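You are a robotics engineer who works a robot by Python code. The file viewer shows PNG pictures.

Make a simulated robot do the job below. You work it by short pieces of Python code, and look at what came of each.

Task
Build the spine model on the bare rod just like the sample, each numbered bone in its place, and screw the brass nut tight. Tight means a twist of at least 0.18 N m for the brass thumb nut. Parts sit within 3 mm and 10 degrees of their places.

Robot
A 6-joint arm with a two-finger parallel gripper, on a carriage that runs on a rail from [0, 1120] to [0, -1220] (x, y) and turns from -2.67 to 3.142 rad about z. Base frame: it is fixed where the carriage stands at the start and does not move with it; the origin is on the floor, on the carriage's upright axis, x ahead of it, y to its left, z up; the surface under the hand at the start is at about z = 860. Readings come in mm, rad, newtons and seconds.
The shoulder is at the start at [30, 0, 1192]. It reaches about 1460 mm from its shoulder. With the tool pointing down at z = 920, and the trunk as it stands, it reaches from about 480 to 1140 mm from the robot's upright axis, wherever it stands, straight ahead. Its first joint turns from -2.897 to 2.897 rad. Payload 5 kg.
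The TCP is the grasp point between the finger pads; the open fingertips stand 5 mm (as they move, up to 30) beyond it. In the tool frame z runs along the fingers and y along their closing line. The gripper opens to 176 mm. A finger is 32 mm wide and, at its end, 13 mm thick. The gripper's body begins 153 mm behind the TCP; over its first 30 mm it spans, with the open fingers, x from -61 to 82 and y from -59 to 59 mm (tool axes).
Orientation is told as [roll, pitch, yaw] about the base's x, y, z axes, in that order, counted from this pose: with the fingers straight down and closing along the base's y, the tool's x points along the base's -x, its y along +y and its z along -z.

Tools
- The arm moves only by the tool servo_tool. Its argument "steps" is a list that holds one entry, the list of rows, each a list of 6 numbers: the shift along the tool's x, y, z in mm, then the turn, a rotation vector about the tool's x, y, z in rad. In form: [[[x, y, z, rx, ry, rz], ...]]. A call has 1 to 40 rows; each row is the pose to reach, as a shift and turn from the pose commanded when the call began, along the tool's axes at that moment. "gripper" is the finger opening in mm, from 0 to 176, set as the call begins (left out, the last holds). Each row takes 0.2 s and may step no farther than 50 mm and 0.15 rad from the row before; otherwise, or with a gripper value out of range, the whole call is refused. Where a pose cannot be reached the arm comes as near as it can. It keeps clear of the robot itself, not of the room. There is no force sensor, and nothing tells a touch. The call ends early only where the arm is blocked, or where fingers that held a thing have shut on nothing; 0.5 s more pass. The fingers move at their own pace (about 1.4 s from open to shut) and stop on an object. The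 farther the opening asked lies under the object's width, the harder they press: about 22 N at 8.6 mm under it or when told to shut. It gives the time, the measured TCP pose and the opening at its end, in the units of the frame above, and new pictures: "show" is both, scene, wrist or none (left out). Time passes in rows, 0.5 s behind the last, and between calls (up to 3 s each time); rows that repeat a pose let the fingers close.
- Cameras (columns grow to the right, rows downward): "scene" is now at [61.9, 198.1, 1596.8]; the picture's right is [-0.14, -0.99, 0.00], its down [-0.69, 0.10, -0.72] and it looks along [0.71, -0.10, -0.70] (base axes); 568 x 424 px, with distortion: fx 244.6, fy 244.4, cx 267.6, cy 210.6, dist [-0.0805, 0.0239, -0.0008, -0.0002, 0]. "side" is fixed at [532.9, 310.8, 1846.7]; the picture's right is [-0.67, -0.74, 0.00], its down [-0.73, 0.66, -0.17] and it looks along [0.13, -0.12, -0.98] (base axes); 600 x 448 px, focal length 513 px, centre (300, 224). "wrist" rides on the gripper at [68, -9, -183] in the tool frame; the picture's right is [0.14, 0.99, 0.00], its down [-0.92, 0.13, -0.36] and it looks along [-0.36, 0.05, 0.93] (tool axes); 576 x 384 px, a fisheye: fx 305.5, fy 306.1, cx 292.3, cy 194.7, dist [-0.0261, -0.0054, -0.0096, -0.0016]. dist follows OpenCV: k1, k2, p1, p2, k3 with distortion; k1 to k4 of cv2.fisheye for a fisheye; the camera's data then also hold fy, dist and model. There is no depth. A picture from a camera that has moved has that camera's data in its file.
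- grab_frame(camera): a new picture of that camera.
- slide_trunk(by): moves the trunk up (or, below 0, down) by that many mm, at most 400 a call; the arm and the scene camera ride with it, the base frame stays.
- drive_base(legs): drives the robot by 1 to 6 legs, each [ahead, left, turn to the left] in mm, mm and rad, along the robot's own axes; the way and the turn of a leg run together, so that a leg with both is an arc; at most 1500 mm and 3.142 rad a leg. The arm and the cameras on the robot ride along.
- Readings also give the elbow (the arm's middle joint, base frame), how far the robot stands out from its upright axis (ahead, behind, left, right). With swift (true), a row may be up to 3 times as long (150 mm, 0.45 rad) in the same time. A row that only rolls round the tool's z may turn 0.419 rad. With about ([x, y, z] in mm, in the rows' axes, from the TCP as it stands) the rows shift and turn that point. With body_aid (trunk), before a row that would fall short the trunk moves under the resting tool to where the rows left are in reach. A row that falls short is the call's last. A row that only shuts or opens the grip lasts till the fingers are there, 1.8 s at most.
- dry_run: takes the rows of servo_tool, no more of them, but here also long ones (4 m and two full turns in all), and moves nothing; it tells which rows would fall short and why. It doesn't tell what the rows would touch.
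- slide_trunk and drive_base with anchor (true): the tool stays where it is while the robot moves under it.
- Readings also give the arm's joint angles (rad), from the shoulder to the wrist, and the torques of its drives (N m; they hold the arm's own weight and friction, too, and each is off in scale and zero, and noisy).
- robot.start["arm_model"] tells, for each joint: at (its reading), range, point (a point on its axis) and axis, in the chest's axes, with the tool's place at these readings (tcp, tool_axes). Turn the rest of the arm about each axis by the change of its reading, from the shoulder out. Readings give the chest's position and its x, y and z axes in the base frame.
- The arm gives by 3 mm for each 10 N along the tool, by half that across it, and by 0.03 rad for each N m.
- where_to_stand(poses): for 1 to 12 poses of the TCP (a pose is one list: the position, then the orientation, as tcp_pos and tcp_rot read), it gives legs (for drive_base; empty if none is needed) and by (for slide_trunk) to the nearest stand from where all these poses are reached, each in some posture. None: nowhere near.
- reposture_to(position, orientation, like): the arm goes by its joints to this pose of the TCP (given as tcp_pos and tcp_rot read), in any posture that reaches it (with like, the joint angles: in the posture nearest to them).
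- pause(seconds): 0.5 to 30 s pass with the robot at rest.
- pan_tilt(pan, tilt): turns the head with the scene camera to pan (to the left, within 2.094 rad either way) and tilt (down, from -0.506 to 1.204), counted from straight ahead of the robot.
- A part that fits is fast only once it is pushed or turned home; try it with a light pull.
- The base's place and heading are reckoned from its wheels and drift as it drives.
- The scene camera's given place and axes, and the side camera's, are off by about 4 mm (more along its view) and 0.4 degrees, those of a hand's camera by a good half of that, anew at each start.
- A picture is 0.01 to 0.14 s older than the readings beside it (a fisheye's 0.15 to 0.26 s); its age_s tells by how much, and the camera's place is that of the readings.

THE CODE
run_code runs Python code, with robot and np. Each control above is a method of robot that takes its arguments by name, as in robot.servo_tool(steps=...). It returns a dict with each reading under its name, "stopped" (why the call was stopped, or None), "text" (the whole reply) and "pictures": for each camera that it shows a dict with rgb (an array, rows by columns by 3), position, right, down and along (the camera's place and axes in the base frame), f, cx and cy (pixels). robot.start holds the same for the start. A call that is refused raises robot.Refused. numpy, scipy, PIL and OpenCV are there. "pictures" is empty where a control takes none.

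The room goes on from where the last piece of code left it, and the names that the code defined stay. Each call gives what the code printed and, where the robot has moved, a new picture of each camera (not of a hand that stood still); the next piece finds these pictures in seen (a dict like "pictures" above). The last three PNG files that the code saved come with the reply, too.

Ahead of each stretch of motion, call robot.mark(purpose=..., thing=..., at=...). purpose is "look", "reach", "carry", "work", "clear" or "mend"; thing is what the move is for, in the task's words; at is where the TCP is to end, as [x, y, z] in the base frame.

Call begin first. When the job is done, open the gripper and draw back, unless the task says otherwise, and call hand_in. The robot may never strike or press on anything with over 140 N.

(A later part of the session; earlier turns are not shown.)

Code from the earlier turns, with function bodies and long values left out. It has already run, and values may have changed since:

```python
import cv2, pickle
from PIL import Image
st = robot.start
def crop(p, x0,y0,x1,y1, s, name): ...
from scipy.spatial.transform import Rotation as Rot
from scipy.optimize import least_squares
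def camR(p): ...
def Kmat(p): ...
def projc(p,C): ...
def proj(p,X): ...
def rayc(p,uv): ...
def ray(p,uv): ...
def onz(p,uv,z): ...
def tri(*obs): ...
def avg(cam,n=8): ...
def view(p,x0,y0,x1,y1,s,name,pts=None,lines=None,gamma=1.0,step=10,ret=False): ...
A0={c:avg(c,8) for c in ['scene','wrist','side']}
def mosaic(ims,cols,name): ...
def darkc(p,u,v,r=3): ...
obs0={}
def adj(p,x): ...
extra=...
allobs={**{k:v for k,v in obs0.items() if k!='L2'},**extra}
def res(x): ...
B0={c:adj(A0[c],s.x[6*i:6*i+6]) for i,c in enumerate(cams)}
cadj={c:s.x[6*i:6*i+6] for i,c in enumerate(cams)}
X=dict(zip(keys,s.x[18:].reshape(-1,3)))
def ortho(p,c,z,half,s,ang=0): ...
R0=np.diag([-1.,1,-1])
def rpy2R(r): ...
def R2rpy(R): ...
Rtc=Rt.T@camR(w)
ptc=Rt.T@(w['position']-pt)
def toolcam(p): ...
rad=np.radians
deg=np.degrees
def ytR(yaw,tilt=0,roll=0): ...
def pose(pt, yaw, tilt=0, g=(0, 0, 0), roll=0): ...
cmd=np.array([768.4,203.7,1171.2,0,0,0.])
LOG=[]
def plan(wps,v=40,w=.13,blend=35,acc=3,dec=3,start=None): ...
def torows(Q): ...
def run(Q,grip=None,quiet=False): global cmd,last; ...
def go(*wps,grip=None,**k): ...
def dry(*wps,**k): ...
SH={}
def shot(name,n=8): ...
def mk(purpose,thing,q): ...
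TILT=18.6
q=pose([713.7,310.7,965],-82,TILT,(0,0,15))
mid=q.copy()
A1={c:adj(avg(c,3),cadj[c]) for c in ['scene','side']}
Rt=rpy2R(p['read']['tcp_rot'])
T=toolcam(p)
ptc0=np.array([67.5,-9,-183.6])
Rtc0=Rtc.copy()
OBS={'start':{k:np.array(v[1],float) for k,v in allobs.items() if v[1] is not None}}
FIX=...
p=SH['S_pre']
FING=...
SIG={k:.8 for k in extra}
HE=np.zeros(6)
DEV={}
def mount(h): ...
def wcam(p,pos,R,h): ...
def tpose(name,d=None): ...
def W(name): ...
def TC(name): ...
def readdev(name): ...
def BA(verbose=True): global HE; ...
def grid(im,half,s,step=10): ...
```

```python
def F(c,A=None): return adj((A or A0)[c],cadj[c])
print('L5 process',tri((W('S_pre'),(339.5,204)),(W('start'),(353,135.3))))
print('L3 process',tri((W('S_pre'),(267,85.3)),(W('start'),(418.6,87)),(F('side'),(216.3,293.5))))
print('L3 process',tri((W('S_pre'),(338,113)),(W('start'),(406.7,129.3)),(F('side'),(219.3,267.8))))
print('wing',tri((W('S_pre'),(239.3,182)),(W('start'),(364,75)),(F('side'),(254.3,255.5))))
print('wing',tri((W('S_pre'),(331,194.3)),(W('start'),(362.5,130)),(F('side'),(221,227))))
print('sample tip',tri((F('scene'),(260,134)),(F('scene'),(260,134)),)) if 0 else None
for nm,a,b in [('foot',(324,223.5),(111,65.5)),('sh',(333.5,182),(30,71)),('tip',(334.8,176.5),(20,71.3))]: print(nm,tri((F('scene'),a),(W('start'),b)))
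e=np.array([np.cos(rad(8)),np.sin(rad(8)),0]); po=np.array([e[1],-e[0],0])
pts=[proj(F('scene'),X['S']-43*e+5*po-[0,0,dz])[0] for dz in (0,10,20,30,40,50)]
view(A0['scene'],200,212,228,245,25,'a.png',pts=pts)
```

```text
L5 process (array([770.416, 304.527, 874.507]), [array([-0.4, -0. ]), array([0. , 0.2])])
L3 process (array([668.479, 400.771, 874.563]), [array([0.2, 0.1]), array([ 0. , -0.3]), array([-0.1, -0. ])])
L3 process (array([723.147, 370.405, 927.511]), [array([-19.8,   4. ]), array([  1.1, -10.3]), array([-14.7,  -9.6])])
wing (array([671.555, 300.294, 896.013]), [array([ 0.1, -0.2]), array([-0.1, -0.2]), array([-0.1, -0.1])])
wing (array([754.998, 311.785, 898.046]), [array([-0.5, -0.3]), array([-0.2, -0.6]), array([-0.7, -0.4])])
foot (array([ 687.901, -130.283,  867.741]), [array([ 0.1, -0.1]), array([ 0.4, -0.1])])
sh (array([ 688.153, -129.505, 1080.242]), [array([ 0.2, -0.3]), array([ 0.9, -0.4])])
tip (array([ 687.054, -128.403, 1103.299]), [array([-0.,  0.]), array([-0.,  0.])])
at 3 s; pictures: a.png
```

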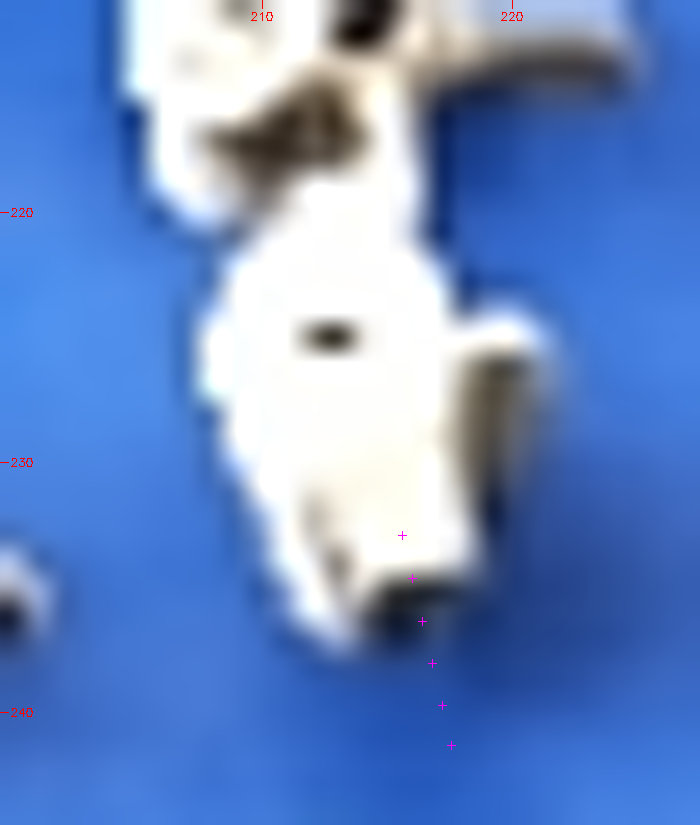

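```python
TILT=18.0; G=(0,0,26)
q=pose([712.4,310.0,888],-81.9,TILT,G)
mk('reach','sacrum',q); go(q,grip=102,v=25,acc=2,dec=3)
p=shot('S_at',4)
run([cmd],grip=72)
p2=shot('S_grip',6)
mosaic([view(p,185,130,395,250,6,'',ret=True),view(p2,185,130,395,250,6,'',ret=True)],1,'a.png')
```

```text
rows 5 t 4.7 stopped None tcp [713.2, 302.3, 913.3] err [-0.332  0.254  0.573] [-0.001 -0.002 -0.002] w 102.0 
   q [-0.279, 0.759, 0.0, 1.93, 0.681, 0.506, 1.1] tau [-0.85, -62.06, -1.74, -8.85, 0.21, 0.9, 0.74]
rows 1 t 6.0 stopped None tcp [713.4, 302.2, 912.8] err [-0.132  0.154  0.073] [-0.001 -0.003 -0.002] w 84.5 
   q [-0.281, 0.759, 0.0, 1.932, 0.681, 0.503, 1.1] tau [-0.45, -61.35, -2.67, -9.18, 0.24, 0.85, 0.57]
at 6 s; pictures: scene, wrist, side, a.png
```

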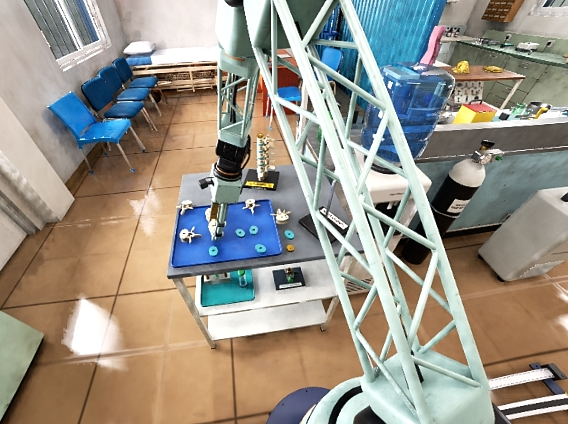

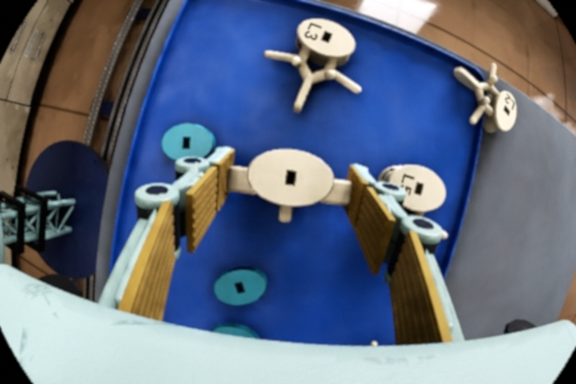

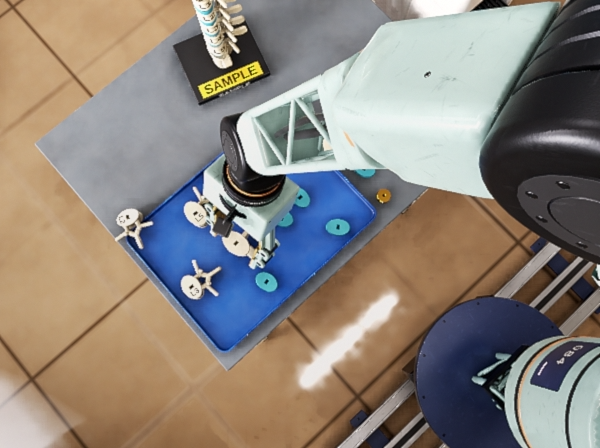

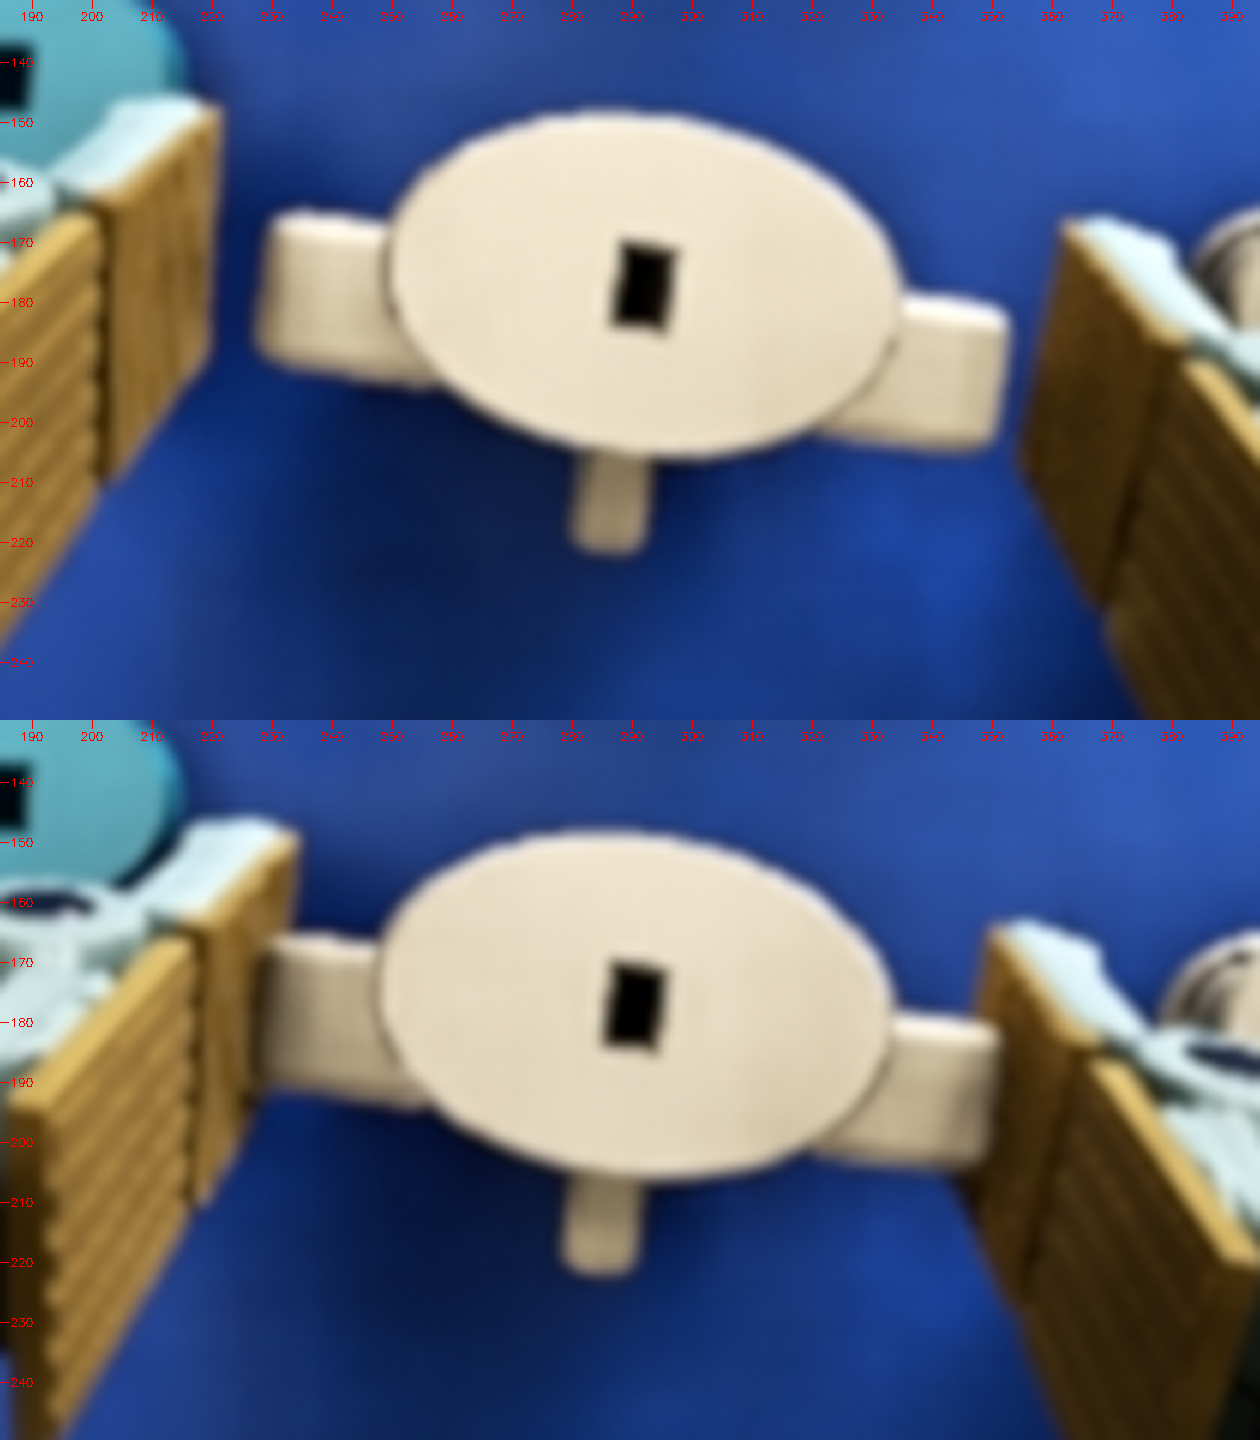

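```python
def addobs(name,keys,off=(0,0)):
    p=W(name); o=OBS.setdefault(name,{})
    for k in keys:
        u=proj(p,X[k])[0]+off; dist=np.linalg.norm(X[k]-p['position']); r=int(round((3.5 if k=='nut' else 6.0)*305/dist+.6))
        o[k]=darkc(p,*darkc(p,*u,r),r); print(name,k,(o[k]-u).round(2),end='; ')
    print()
addobs('S_at',['S','L3','dE','dD','L2'])
FING.append((102,[((222,147),16,-1),((220,189),-16,-1),((361.5,166),16,1),((353.5,206.5),-16,1)]))
BA(); print({k:X[k] for k in ['S','L3','L5','dD','dE']})
YAW=28.5; ROD=np.array([688.,-129.7]); 
def uv_(a): return np.array([np.cos(rad(a)),np.sin(rad(a))])
q=pose([*(ROD+36*uv_(YAW+15)),1155],YAW,TILT,G)
w1=pose([712.4,310,1010],-81.9,TILT,G)
w2=pose([722,40,1155],0,TILT,G)
dry(w1,w2,q,blend=[70,90])
mk('carry','sacrum',q); go(w1,w2,q,blend=[70,90])
p=shot('S_near',10)
view(p,220,90,370,250,8,'a.png',gamma=.8)
```

```text
S_at S [0.8  0.41]; S_at L3 [ 0.91 -1.42]; S_at dE [-1.2   0.36]; S_at dD [-0.01  1.74]; S_at L2 [ 1.51 -0.43]; 
start dev [-0.34  0.17 -0.13] [ 0.5  0.4 -0.7] max px 0.59 c2
S_pre dev [-0.01  1.    1.8 ] [-0.7  0.6 -0.1] max px 0.19 L3
S_at dev [-0.44  0.28 -0.74] [-0.9 -1.9 -1.7] max px 0.12 dD
cost 31.73998262731549 HE [ 0.547  1.05  -0.067] [-1.297 -0.412  0.024] finger z [(175.8, np.float64(4.7)), (111.8, np.float64(23.4)), (102, np.float64(26.8))]
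{'S': array([712.446, 310.598, 908.276]), 'L3': array([709.401, 425.819, 885.346]), 'L5': array([812.684, 330.85 , 886.256]), 'dD': array([696.398, 212.51 , 868.084]), 'dE': array([624.308, 315.802, 868.844])}
every row is in reach
rows 20 t 10.6 stopped None tcp [720.4, -101.2, 1179.4] err [-0.774 -0.114 -0.327] [ 0.    -0.002 -0.002] w 84.5 
   q [0.066, 0.534, 0.0, 1.646, -0.175, 1.234, -0.48] tau [-0.67, -56.84, -2.18, -15.78, -0.25, 1.99, 0.4]
at 11 s; pictures: scene, wrist, side, a.png
```

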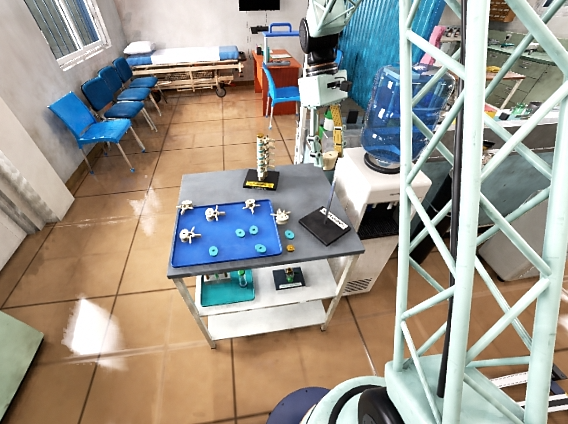

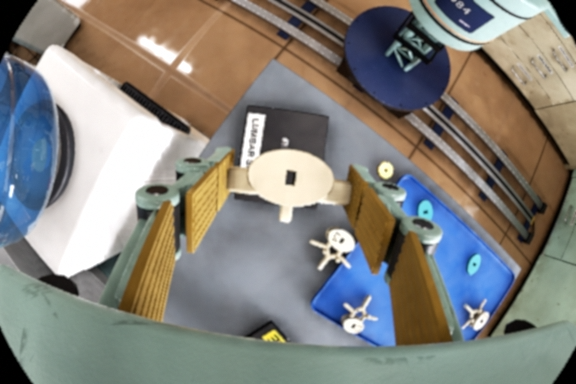

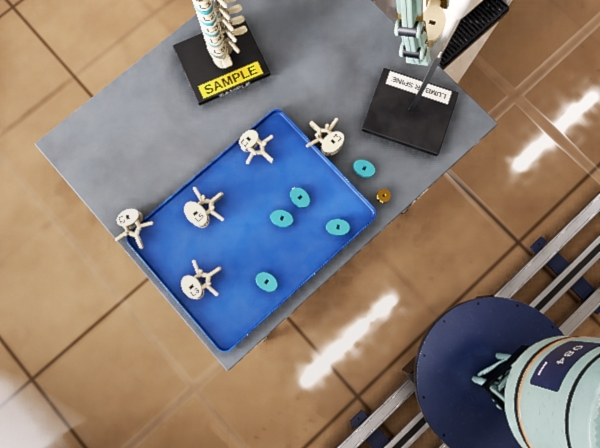

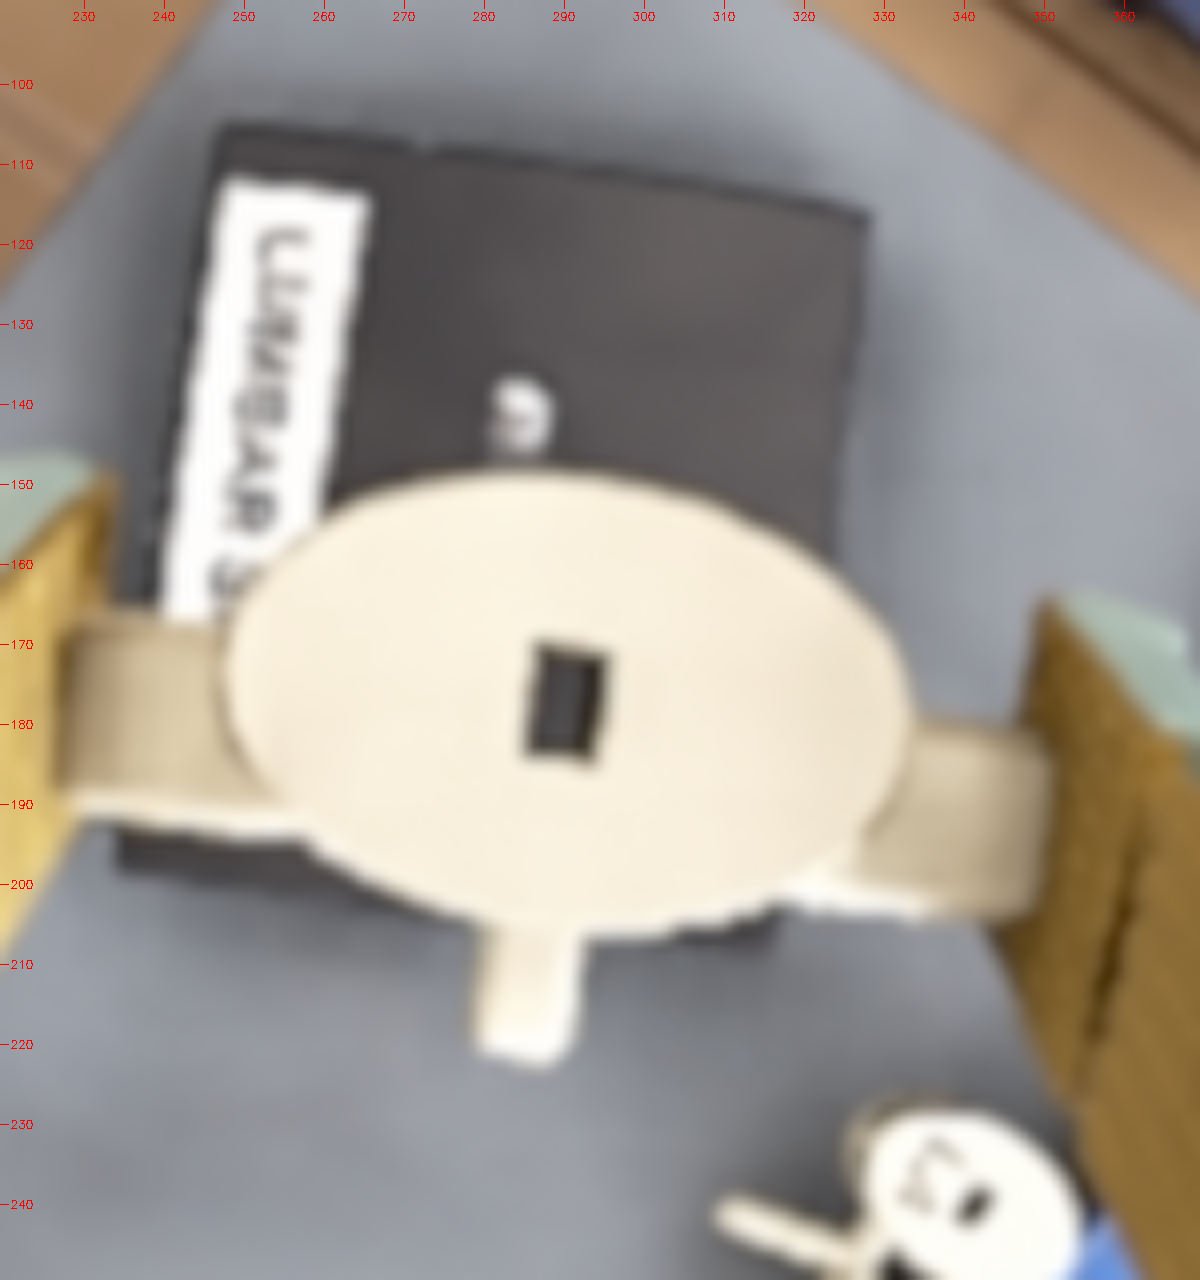

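```python
A2={c:avg(c,3) for c in ['scene','side']}
p=SH['S_near']
addobs('S_near',['nut','L4','dB','dE','L3','L1'])
OBS['S_near'].update({'c4':np.array([246.6,104.8]),'c2':np.array([328.7,116]),'c3':np.array([233.8,198.5]),'c1':np.array([316.3,208.8])})
BA(); print({k:X[k] for k in X})
mosaic([view(A2['side'],395,5,460,120,9,'',ret=True,gamma=.8),view(p,270,128,300,152,24,'',ret=True,gamma=1,step=5),view(A2['scene'],315,140,350,200,17,'',ret=True,gamma=1.6)],3,'a.png')
view(W('S_near'),220,90,520,350,4,'b.png',pts=list(OBS['S_near'].values()),step=20)
```

```text
S_near nut [-0.55  0.59]; S_near L4 [-1.29  0.18]; S_near dB [-1.16 -0.3 ]; S_near dE [-1.27 -0.51]; S_near L3 [-0.98 -0.61]; S_near L1 [-1.12  0.2 ]; 
start dev [-0.27 -0.06 -0.07] [-0.5  0.2 -0.7] max px 0.78 c2
S_pre dev [-0.04  1.07  1.75] [-0.7  0.7  0.2] max px 0.19 L3
S_at dev [-0.26  0.29 -0.89] [-1.  -2.1 -1.4] max px 0.14 L3
S_near dev [-0.93  0.1  -0.3 ] [ 1.3 -1.3 -2. ] max px 0.57 c2
cost 39.935411680929995 HE [0.781 0.389 0.167] [-3.65  -1.596 -2.366] finger z [(175.8, np.float64(4.9)), (111.8, np.float64(23.5)), (102, np.float64(26.9))]
{'nut': array([597.556,  33.114, 863.317]), 'dA': array([663.792,  23.55 , 863.501]), 'dB': array([610.922, 142.885, 866.833]), 'dC': array([704.051, 158.217, 867.447]), 'dD': array([696.816, 212.488, 867.787]), 'dE': array([624.409, 315.678, 867.851]), 'S': array([712.566, 310.668, 907.839]), 'L3': array([709.355, 426.068, 884.573]), 'L5': array([812.983, 331.237, 885.679]), 'L1': array([857.51 , 156.909, 881.308]), 'L4': array([742.306,  36.771, 880.291]), 'c1': array([724.404, -28.283, 869.988]), 'c2': array([ 586.589, -102.565,  870.824]), 'c3': array([ 791.178, -149.8  ,  867.1  ]), 'c4': array([ 651.25 , -226.157,  868.131]), 's1': array([983.964, 179.261,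 872.492]), 's2': array([944.153,  28.125, 863.009]), 's3': array([1119.26 ,  139.163,  869.478]), 'L2': array([892.995, 431.594, 884.264])}
at 11 s; pictures: b.png
```

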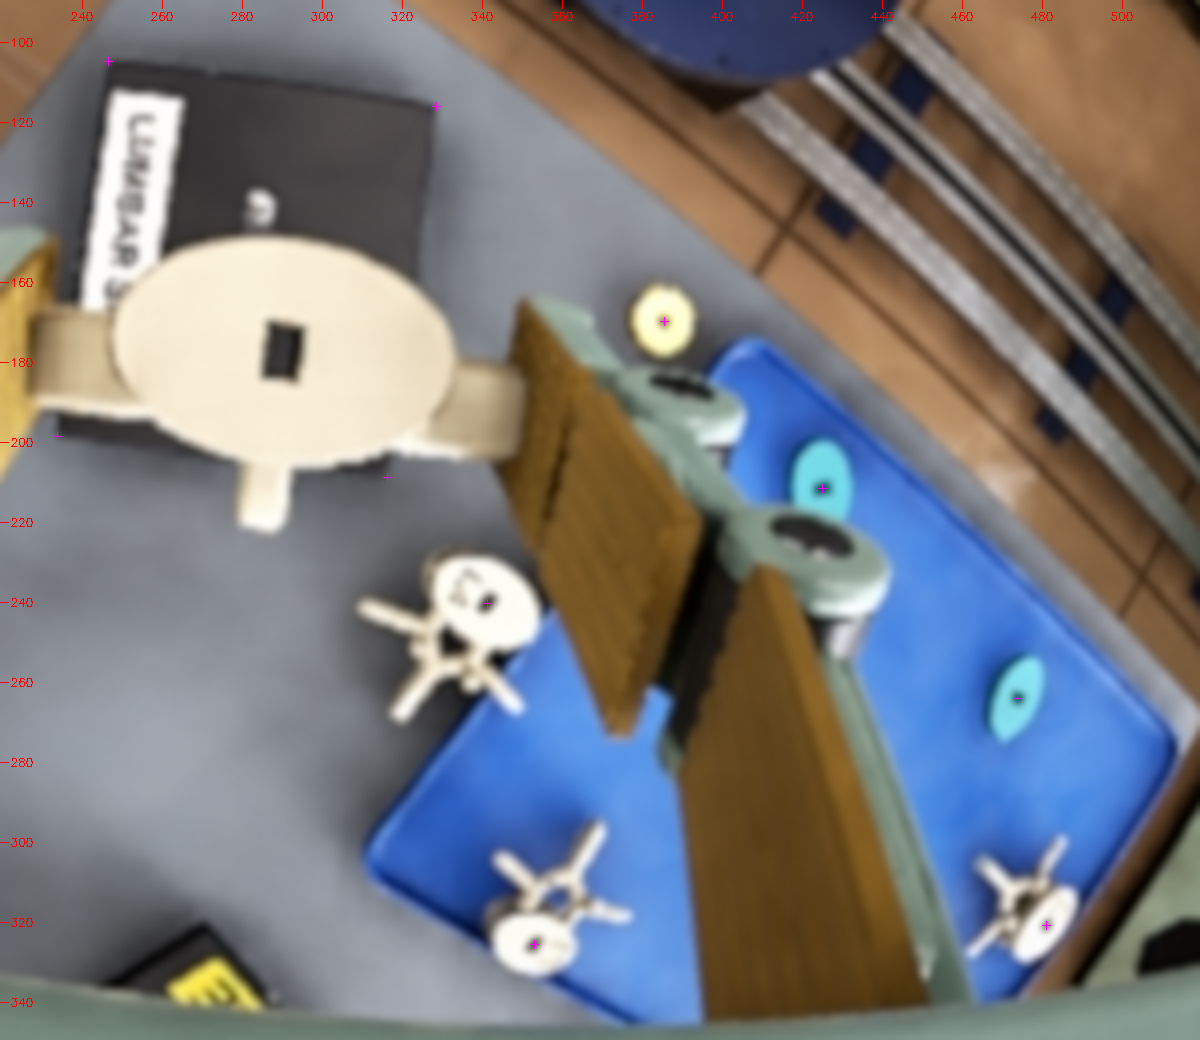

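```python
def hcat(ims,name):
    h=max(i.shape[0] for i in ims); Image.fromarray(np.concatenate([np.pad(i,((0,h-i.shape[0]),(0,4),(0,0))) for i in ims],1)).save(name)
hcat([view(A2['side'],400,5,455,120,9,'',ret=True,gamma=.8),view(p,272,128,298,152,20,'',ret=True,gamma=1,step=5),view(A2['scene'],318,140,346,200,17,'',ret=True,gamma=1.6)],'a.png')
view(A0['wrist'],12,60,60,82,28,'b.png',step=5)
```

```text
at 11 s; pictures: a.png, b.png
```

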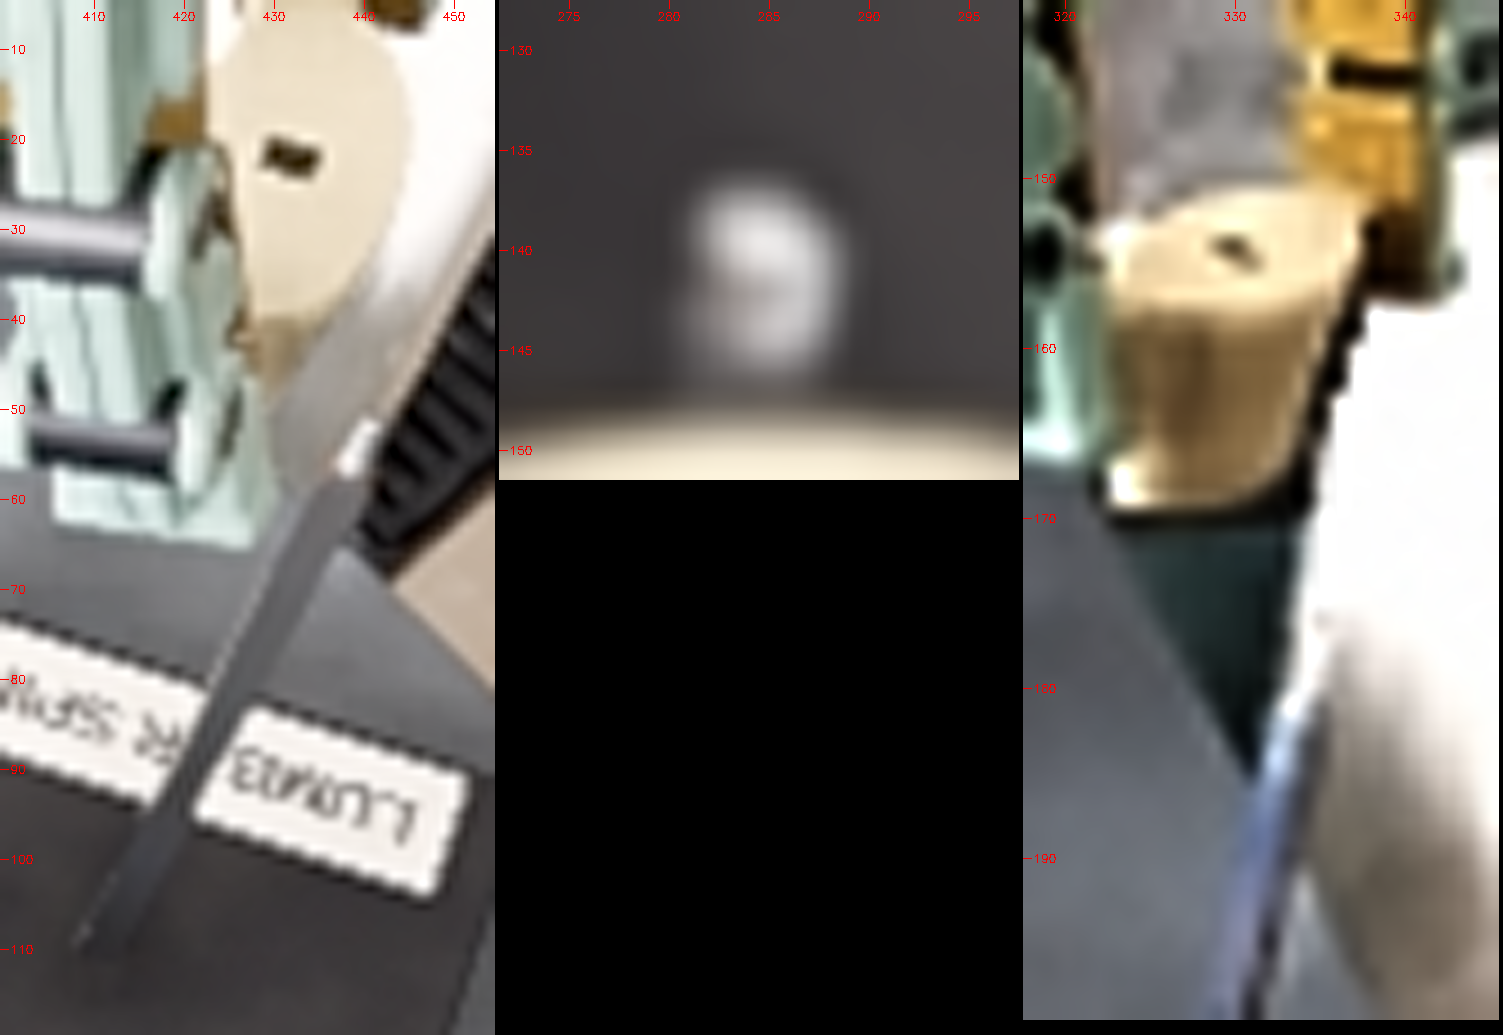

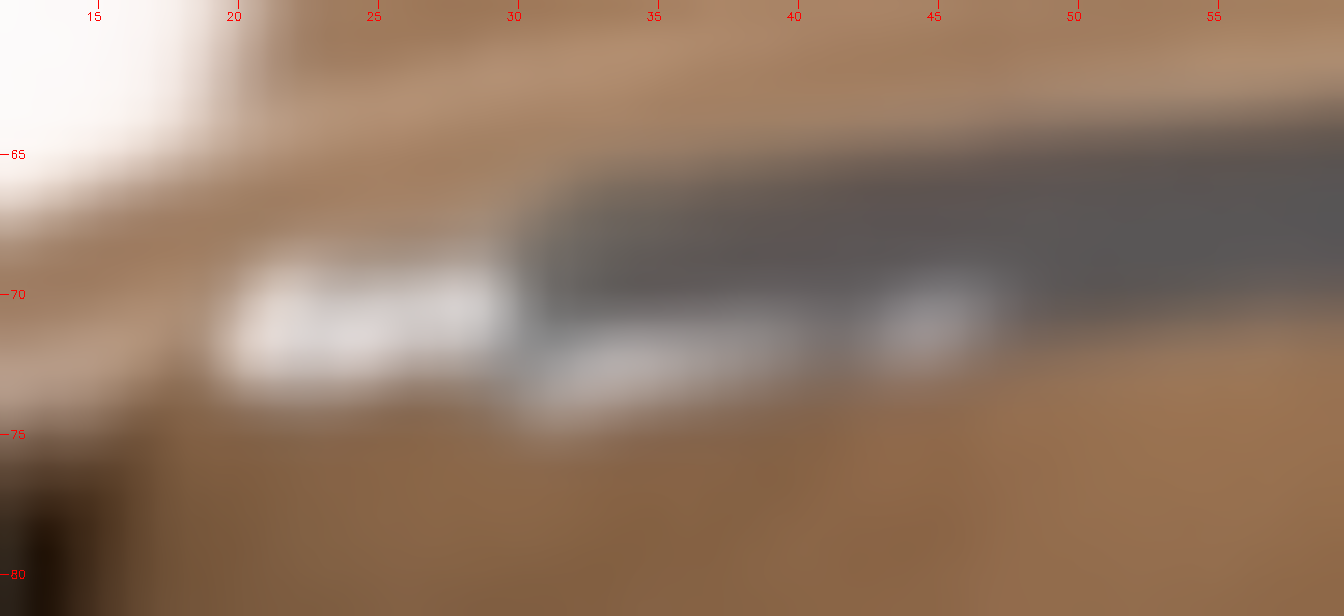

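```python
tip,e1=tri((W('S_near'),(284.3,139.6)),(W('start'),(21,71.4)),(F('side'),(440.3,52.8))); print(tip,e1)
print(tri((W('S_near'),(285,142.3)),(W('start'),(30.5,70.6)),(F('side'),(438,57.5))))
print('base centre',np.mean([X[k] for k in ['c1','c2','c3','c4']],0))
hs=darkc(A2['side'],432,22,4); hw=darkc(SH['S_near'],290,177,11); print(hw, darkc(SH['S_grip'],290,177,11))
print('hole',tri((W('S_near'),hw),(F('side'),hs),(F('scene'),(330,154.3))))
print(onz(W('S_near'),(284.3,139.6),tip[2]))
from scipy.ndimage import map_coordinates, gaussian_filter1d
def samp(p,P,ch):
    uv=proj(p,P.reshape(-1,3)); g=p['rgb']@np.array(ch,float)
    return map_coordinates(g,[uv[:,1],uv[:,0]],order=3,mode='nearest').reshape(P.shape[:-1])
def edgeline(p,a,b,ch=(1/3,1/3,1/3),half=6,n=25):
    a=np.array(a,float); b=np.array(b,float); d=(b-a)/np.linalg.norm(b-a); nn=np.array([-d[1],d[0],0])
    t=np.linspace(0,1,n); s=np.arange(-half,half,.05)
    P=a+(b-a)*t[:,None,None]+nn*s[None,:,None]; g=np.abs(gaussian_filter1d(samp(p,P,ch),8,axis=1,order=1,mode='nearest'))
    o=s[g.argmax(1)]; L=t*np.linalg.norm(b-a); k=np.polyfit(L,o,1)
    return deg(np.arctan2(d[1],d[0])+np.arctan(k[0])), o.mean(), np.std(o-np.polyval(k,L))
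c=np.array([688.3,-126.7,869]); ep=np.r_[uv_(28.5),0]; el=np.r_[uv_(118.5),0]
for nm,pp in [('near',W('S_near')),('start',W('start')),('side',F('side',A2))]:
    print(nm,'lat+',np.round(edgeline(pp,c+70*el-70*ep,c+70*el+(-5 if nm=='near' else 70)*ep),2),'ant',np.round(edgeline(pp,c-80*ep-20*el,c-80*ep+60*el),2))
Image.fromarray(grid(ortho(W('S_near'),c,869,100,5,rad(118.5)),100,5)).save('a.png')
```

```text
[ 688.075 -126.122 1101.856] [array([0.5, 0.9]), array([ 0.6, -0.3]), array([ 0.8, -0.7])]
(array([ 688.346, -125.844, 1084.255]), [array([-0.6,  0.7]), array([-0.1, -0.6]), array([-0.1,  0.1])])
base centre [ 688.355 -126.701  869.011]
[290.424 177.416] [290.318 177.314]
hole (array([ 713.71 , -104.952, 1177.44 ]), [array([0.1, 1. ]), array([ 0.4, -0. ]), array([0. , 0.1])])
[ 687.65  -126.954 1101.856]
near lat+ [27.79  0.52  0.88] ant [118.08   0.94   0.27]
start lat+ [28.29  4.89  0.13] ant [118.4   -0.01   0.25]
side lat+ [29.14  3.51  1.4 ] ant [117.96   0.98   0.19]
at 11 s; pictures: a.png
```

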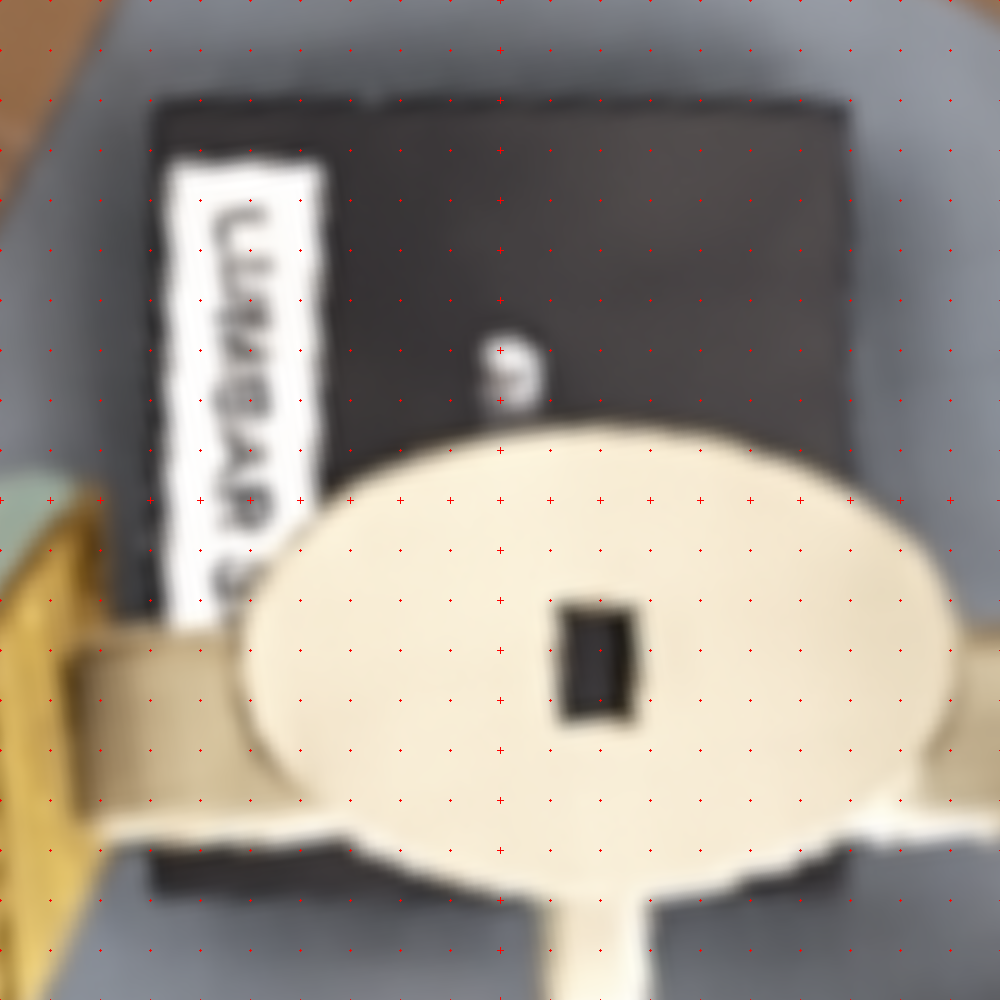

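```python
ZT=1102.; YAW=28.3
tipxy=onz(W('S_near'),(284.3,139.6),ZT); h=onz(W('S_near'),hw,1175.3); print(tipxy,h)
q=cmd.copy(); q[:2]+=(tipxy-h)[:2]; q[2]-=18; q[3]=rad(YAW)
w1=q.copy(); w1[2]+=12
mk('carry','sacrum',q); go(w1,q,v=20,acc=2,dec=3,blend=15)
p=shot('S_hov',14)
DEV['S_hov']=DEV['S_near'].copy()
h=onz(W('S_hov'),hw,1175.3-18); print(h, proj(W('S_hov'),[h[0],h[1],ZT]))
hcat([view(p,276,163,304,191,24,'',ret=True,step=5,pts=proj(W('S_hov'),[h[0],h[1],ZT])),view(SH['S_near'],276,163,304,191,24,'',ret=True,step=5)],'a.png')
```

```text
[ 687.665 -126.946 1102.   ] [ 713.19  -105.288 1175.3  ]
rows 5 t 11.9 stopped None tcp [696.2, -122.8, 1163.8] err [ 0.551 -0.057  2.073] [-0.003 -0.003  0.001] w 84.5 
   q [0.098, 0.518, 0.0, 1.717, -0.19, 1.173, -0.494] tau [0.18, -55.93, -2.31, -14.58, -0.43, 1.66, 0.94]
[ 687.65  -126.921 1157.3  ] [[287.716 176.935]]
at 12 s; pictures: scene, wrist, side, a.png
```

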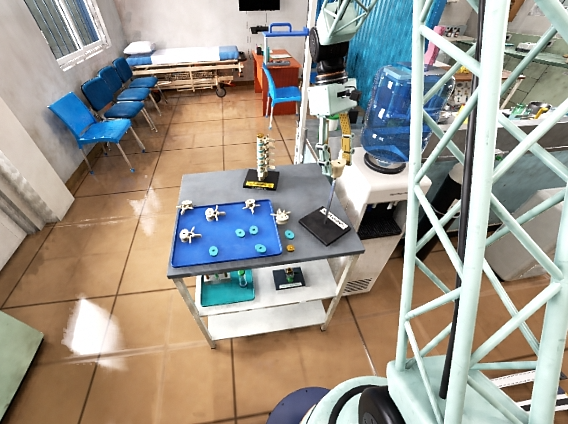

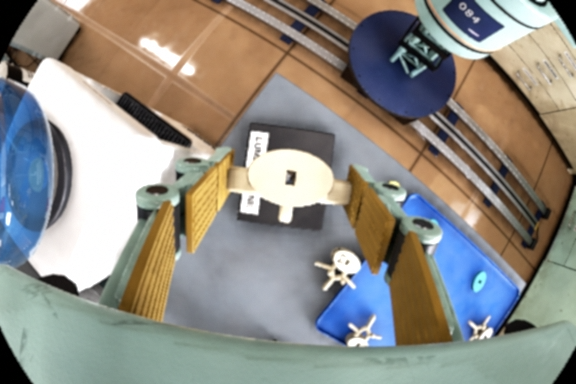

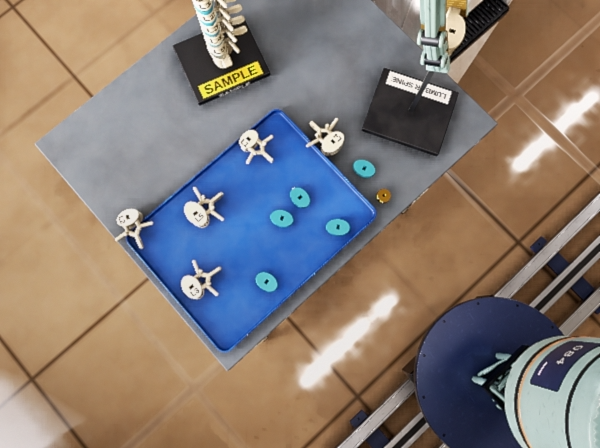

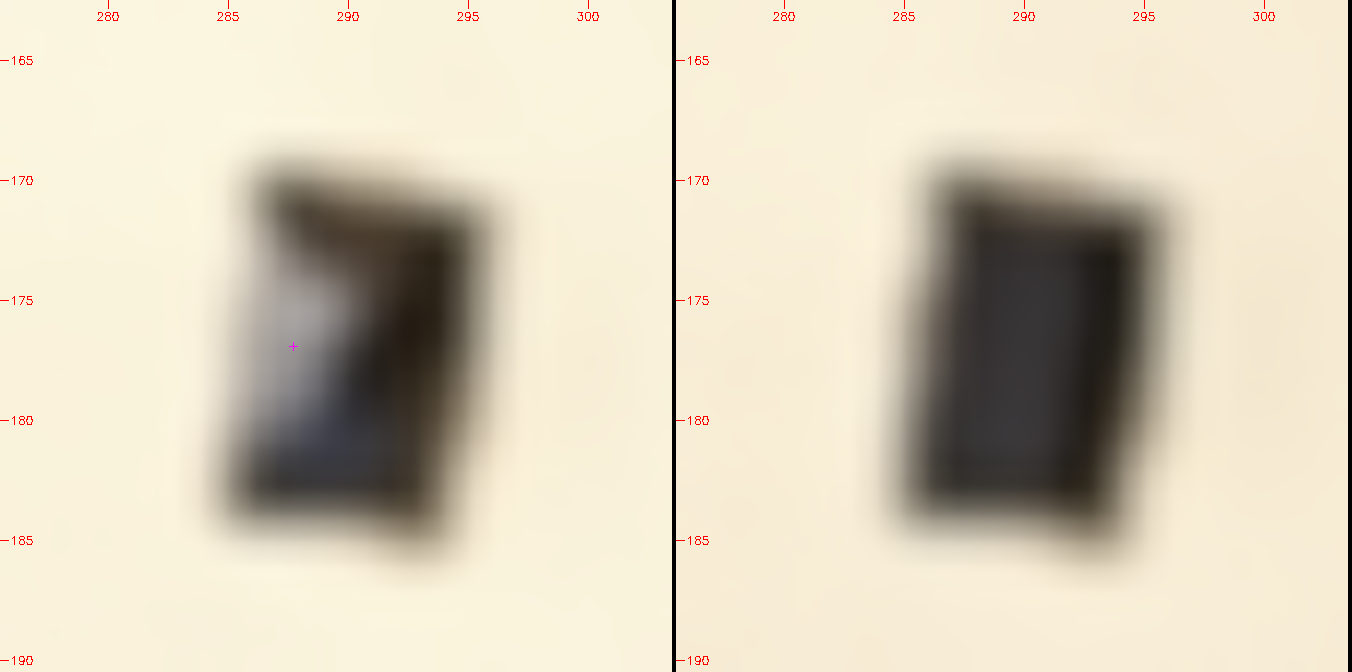

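```python
def gray(p): 
    if 'g' not in p: p['g']=cv2.GaussianBlur(p['rgb'].astype(np.float32)@np.array([.45,.45,.1],np.float32),(0,0),.8)
    return p['g']
def match(ref,cur,P,r=6,search=4):
    uc=proj(cur,P)[0]
    if not (r+search+2<uc[0]<574-r-search and r+search+2<uc[1]<382-r-search): return None
    yy,xx=np.mgrid[-r:r+1,-r:r+1]; U=np.stack([xx.ravel()+uc[0],yy.ravel()+uc[1]],1)
    ur=proj(ref,onz(cur,U,P[2])); t=map_coordinates(gray(ref),[ur[:,1],ur[:,0]],order=1,mode='nearest').reshape(xx.shape).astype(np.float32)
    big=cv2.getRectSubPix(gray(cur),(2*(r+search)+1,)*2,tuple(uc)); m=cv2.matchTemplate(big,t,cv2.TM_CCOEFF_NORMED)
    j,i=np.unravel_index(m.argmax(),m.shape); d=np.array([i-search,j-search],float)
    tn=(t-t.mean())/t.std(); gy,gx=np.gradient(tn); J=np.stack([gx.ravel(),gy.ravel(),tn.ravel(),np.ones(tn.size)],1)
    for _ in range(12):
        c=map_coordinates(gray(cur),[U[:,1]+d[1],U[:,0]+d[0]],order=1,mode='nearest'); c=(c-c.mean())/(c.std()+1e-6)
        d-=np.clip(np.linalg.lstsq(J,c-tn.ravel(),rcond=None)[0][:2],-.7,.7)
    return uc+d,float((c*tn.ravel()).mean())
ref=W('S_near')
MARK=[]
def addmarks(name,lst):
    for uv,z in lst: MARK.append((name,np.array(uv,float),z))
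addmarks('S_near',[((248,111),869.3),((264,115),869.3),((255,124),869.3),((328,116),869),((275,60),855),((385.5,169.8),863.3),((409,176),866),((313,304),866),((341,240),880.3),((311,242),873),((320,267),870),((473.5,263.5),867.8),((425,211.5),867.5),((353,326),881.3),((345,304),875),((481,321),884.6),((234,198),869)])
g=gray(ref); msk=np.zeros(g.shape,np.uint8)
cv2.fillPoly(msk,[np.array([(90,8),(205,8),(245,70),(205,120),(95,45)]),np.array([(455,110),(490,70),(540,140),(535,185)])],255)
fl=cv2.goodFeaturesToTrack(g,14,.002,14,mask=msk).reshape(-1,2)
view(ref,0,0,576,384,2.5,'a.png',pts=list(fl)+[m[1] for m in MARK],step=50); print(fl)
```

```text
[[183.  61.]
 [148.  37.]
 [187.  75.]
 [163.  45.]
 [134.  39.]
 [503. 149.]
 [163.  73.]
 [474. 126.]
 [487. 140.]
 [532. 177.]
 [462. 116.]
 [205.  94.]
 [185.  47.]
 [118.  45.]]
at 12 s; pictures: a.png
```

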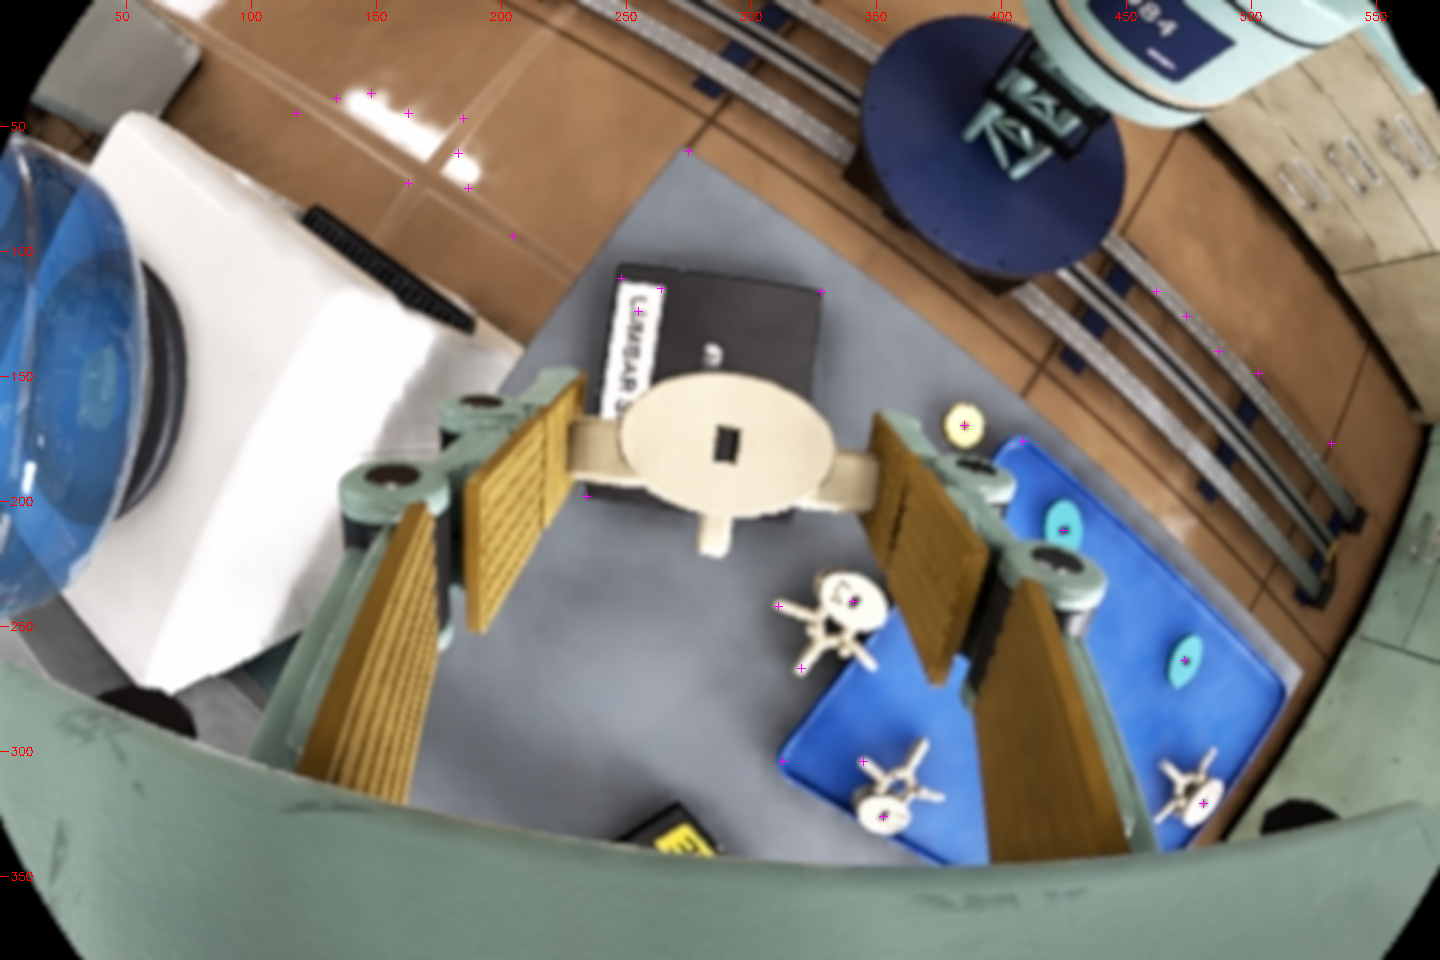

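```python
addmarks('S_near',[((410,157),0),((283,51),0),((547,139),0),((281,35),12),((428,146),12),((483,197),12),((524,238),20),((541,208),20),((513,276),866)])
def pnp(name,verbose=True,thr=.93,marks=None):
    rd=readdev(name); DEV.setdefault(name,rd*.5)
    for it in range(2):
        cur=W(name); Ps=[];Us=[];ids=[]
        for i,(rn,uv,z) in enumerate(MARK if marks is None else marks):
            if rn==name: continue
            gray(SH[rn]); gray(SH[name]); rf=W(rn); cur=W(name); P=onz(rf,uv,z); m=match(rf,cur,P)
            if m and m[1]>thr: Ps.append(P); Us.append(m[0]); ids.append(i)
        Ps=np.array(Ps); Us=np.array(Us)
        def f(d): 
            pos,R=tpose(name,d)
            return np.r_[((proj(wcam(SH[name],pos,R,HE),Ps)-Us)/.15).ravel(),d[:3]/1.5,d[3:]/.004,(d-rd)[:3]/.8,(d-rd)[3:]/.0015]
        s=least_squares(f,DEV[name],x_scale=[1,1,1,.001,.001,.001],loss='soft_l1'); DEV[name]=s.x
    e=np.linalg.norm(proj(W(name),Ps)-Us,axis=1)
    if verbose: print(name,'dev',s.x[:3].round(2),(s.x[3:]*1000).round(1),'n',len(ids),'med px',np.median(e).round(2),'bad',[(i,round(float(a),1)) for i,a in zip(ids,e) if a>.5])
pnp('S_hov')
def apl(d): return np.array([d[:2]@uv_(YAW),d[:2]@uv_(YAW+90)])
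h=onz(W('S_hov'),hw,1175.3-18); print(h,'tip - hole (post, lat)',apl(tipxy-h), proj(W('S_hov'),tipxy))
A3=avg('side',2); view(A3,420,0,480,100,10,'a.png')
```

```text
S_hov dev [ 0.25 -1.03  0.95] [-6.  -6.   0.4] n 19 med px 0.19 bad [(6, 0.6), (17, 7.2)]
[ 688.846 -128.062 1157.3  ] tip - hole (post, lat) [-0.511  1.543] [[290.205 176.612]]
at 12 s; pictures: a.png
```

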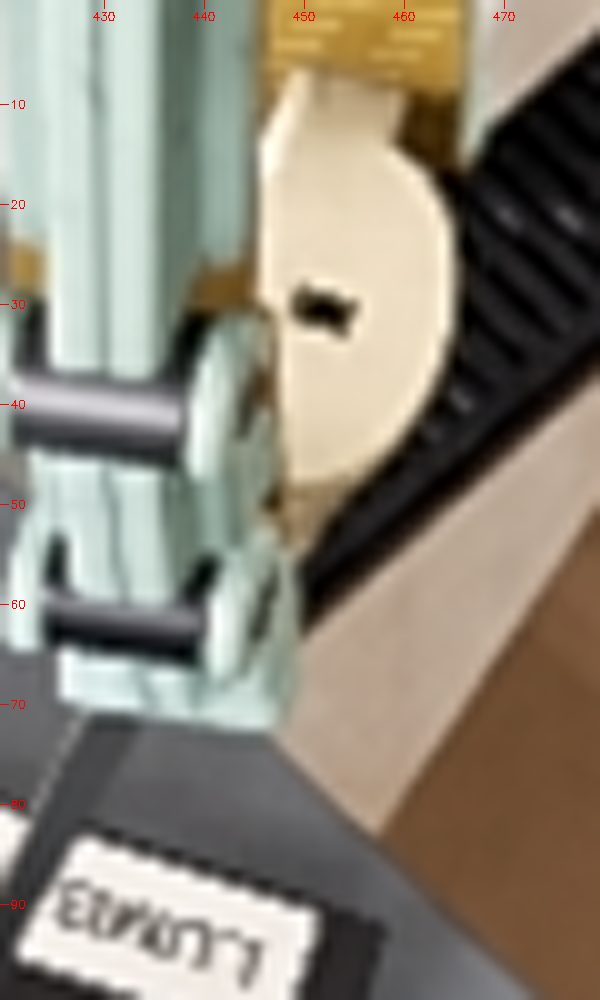

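```python
hs2=darkc(A3,451.7,30.5,4); hs=darkc(A2['side'],432,22,4)
hn=onz(W('S_near'),hw,1175.3); pos,R=tpose('S_near'); ht=R.T@(hn-pos); print('hole in tool',ht)
for nm,d in [('pnp',DEV['S_hov']),('same',DEV['S_near']),('read',DEV['S_near']+readdev('S_hov')-readdev('S_near'))]:
    pos,R=tpose('S_hov',d); hh=pos+R@ht
    print(nm,hh,proj(F('side'),hh)[0]-proj(F('side'),hn)[0],'measured',hs2-hs)
cur=W('S_hov')
for i,(rn,uv,z) in enumerate(MARK):
    P=onz(W(rn),uv,z); m=match(W(rn),cur,P)
    if m: print(i,uv,z,(m[0]-proj(cur,P)[0]).round(2),round(m[1],3))
for n in ['S_near','S_hov']:
    print(n,SH[n]['position']-wcam(SH[n],*tpose(n,np.zeros(6)),np.zeros(6))['position'], Rot.from_matrix(camR(SH[n])@camR(wcam(SH[n],*tpose(n,np.zeros(6)),np.zeros(6))).T).as_rotvec()*1000)
```

```text
hole in tool [ 6.584 -0.432  6.458]
pnp [ 688.863 -128.1   1158.554] [19.948  8.205] measured [19.987  8.484]
same [ 687.65  -126.921 1157.3  ] [19.713  9.736] measured [19.987  8.484]
read [ 688.992 -126.9   1159.71 ] [19.533  8.219] measured [19.987  8.484]
0 [248. 111.] 869.3 [0.15 0.11] 0.998
1 [264. 115.] 869.3 [-0.05  0.15] 0.999
2 [255. 124.] 869.3 [ 0.04 -0.03] 0.955
3 [328. 116.] 869 [ 0.01 -0.38] 0.996
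4 [275.  60.] 855 [-10.84   4.4 ] 0.546
5 [385.5 169.8] 863.3 [3.88 1.55] -0.066
6 [409. 176.] 866 [ 0.62 -0.07] 0.961
7 [313. 304.] 866 [-0.25  0.17] 0.987
8 [341. 240.] 880.3 [-0.04  0.08] 0.996
9 [311. 242.] 873 [-0.36  0.03] 0.983
10 [320. 267.] 870 [ 0.17 -0.41] 0.995
11 [473.5 263.5] 867.8 [-0.12 -0.04] 0.999
12 [425.  211.5] 867.5 [-1.29 -4.04] 0.357
13 [353. 326.] 881.3 [ 0.61 -2.51] 0.322
14 [345. 304.] 875 [0.06 0.11] 0.996
15 [481. 321.] 884.6 [-0.16 -0.41] 0.622
16 [234. 198.] 869 [-1.38 -2.37] 0.818
17 [410. 157.] 0 [-3.81  6.06] 0.98
18 [283.  51.] 0 [ 0.08 -0.11] 0.998
19 [547. 139.] 0 [ 0.09 -0.06] 0.997
20 [281.  35.] 12 [0.3  0.12] 0.996
21 [428. 146.] 12 [-0.24 -0.41] 0.99
22 [483. 197.] 12 [-0.08 -0.08] 0.997
23 [524. 238.] 20 [ 0.2  -0.09] 0.996
24 [541. 208.] 20 [0.06 0.07] 0.996
25 [513. 276.] 866 [-0.57 -0.82] 0.918
S_near [-1.612 -0.145 -0.9  ] [-2.204 -2.033 -2.8  ]
S_hov [-0.947 -1.895  1.5  ] [-1.951 -1.573 -0.123]
at 12 s; pictures: none, as the robot has not moved
```

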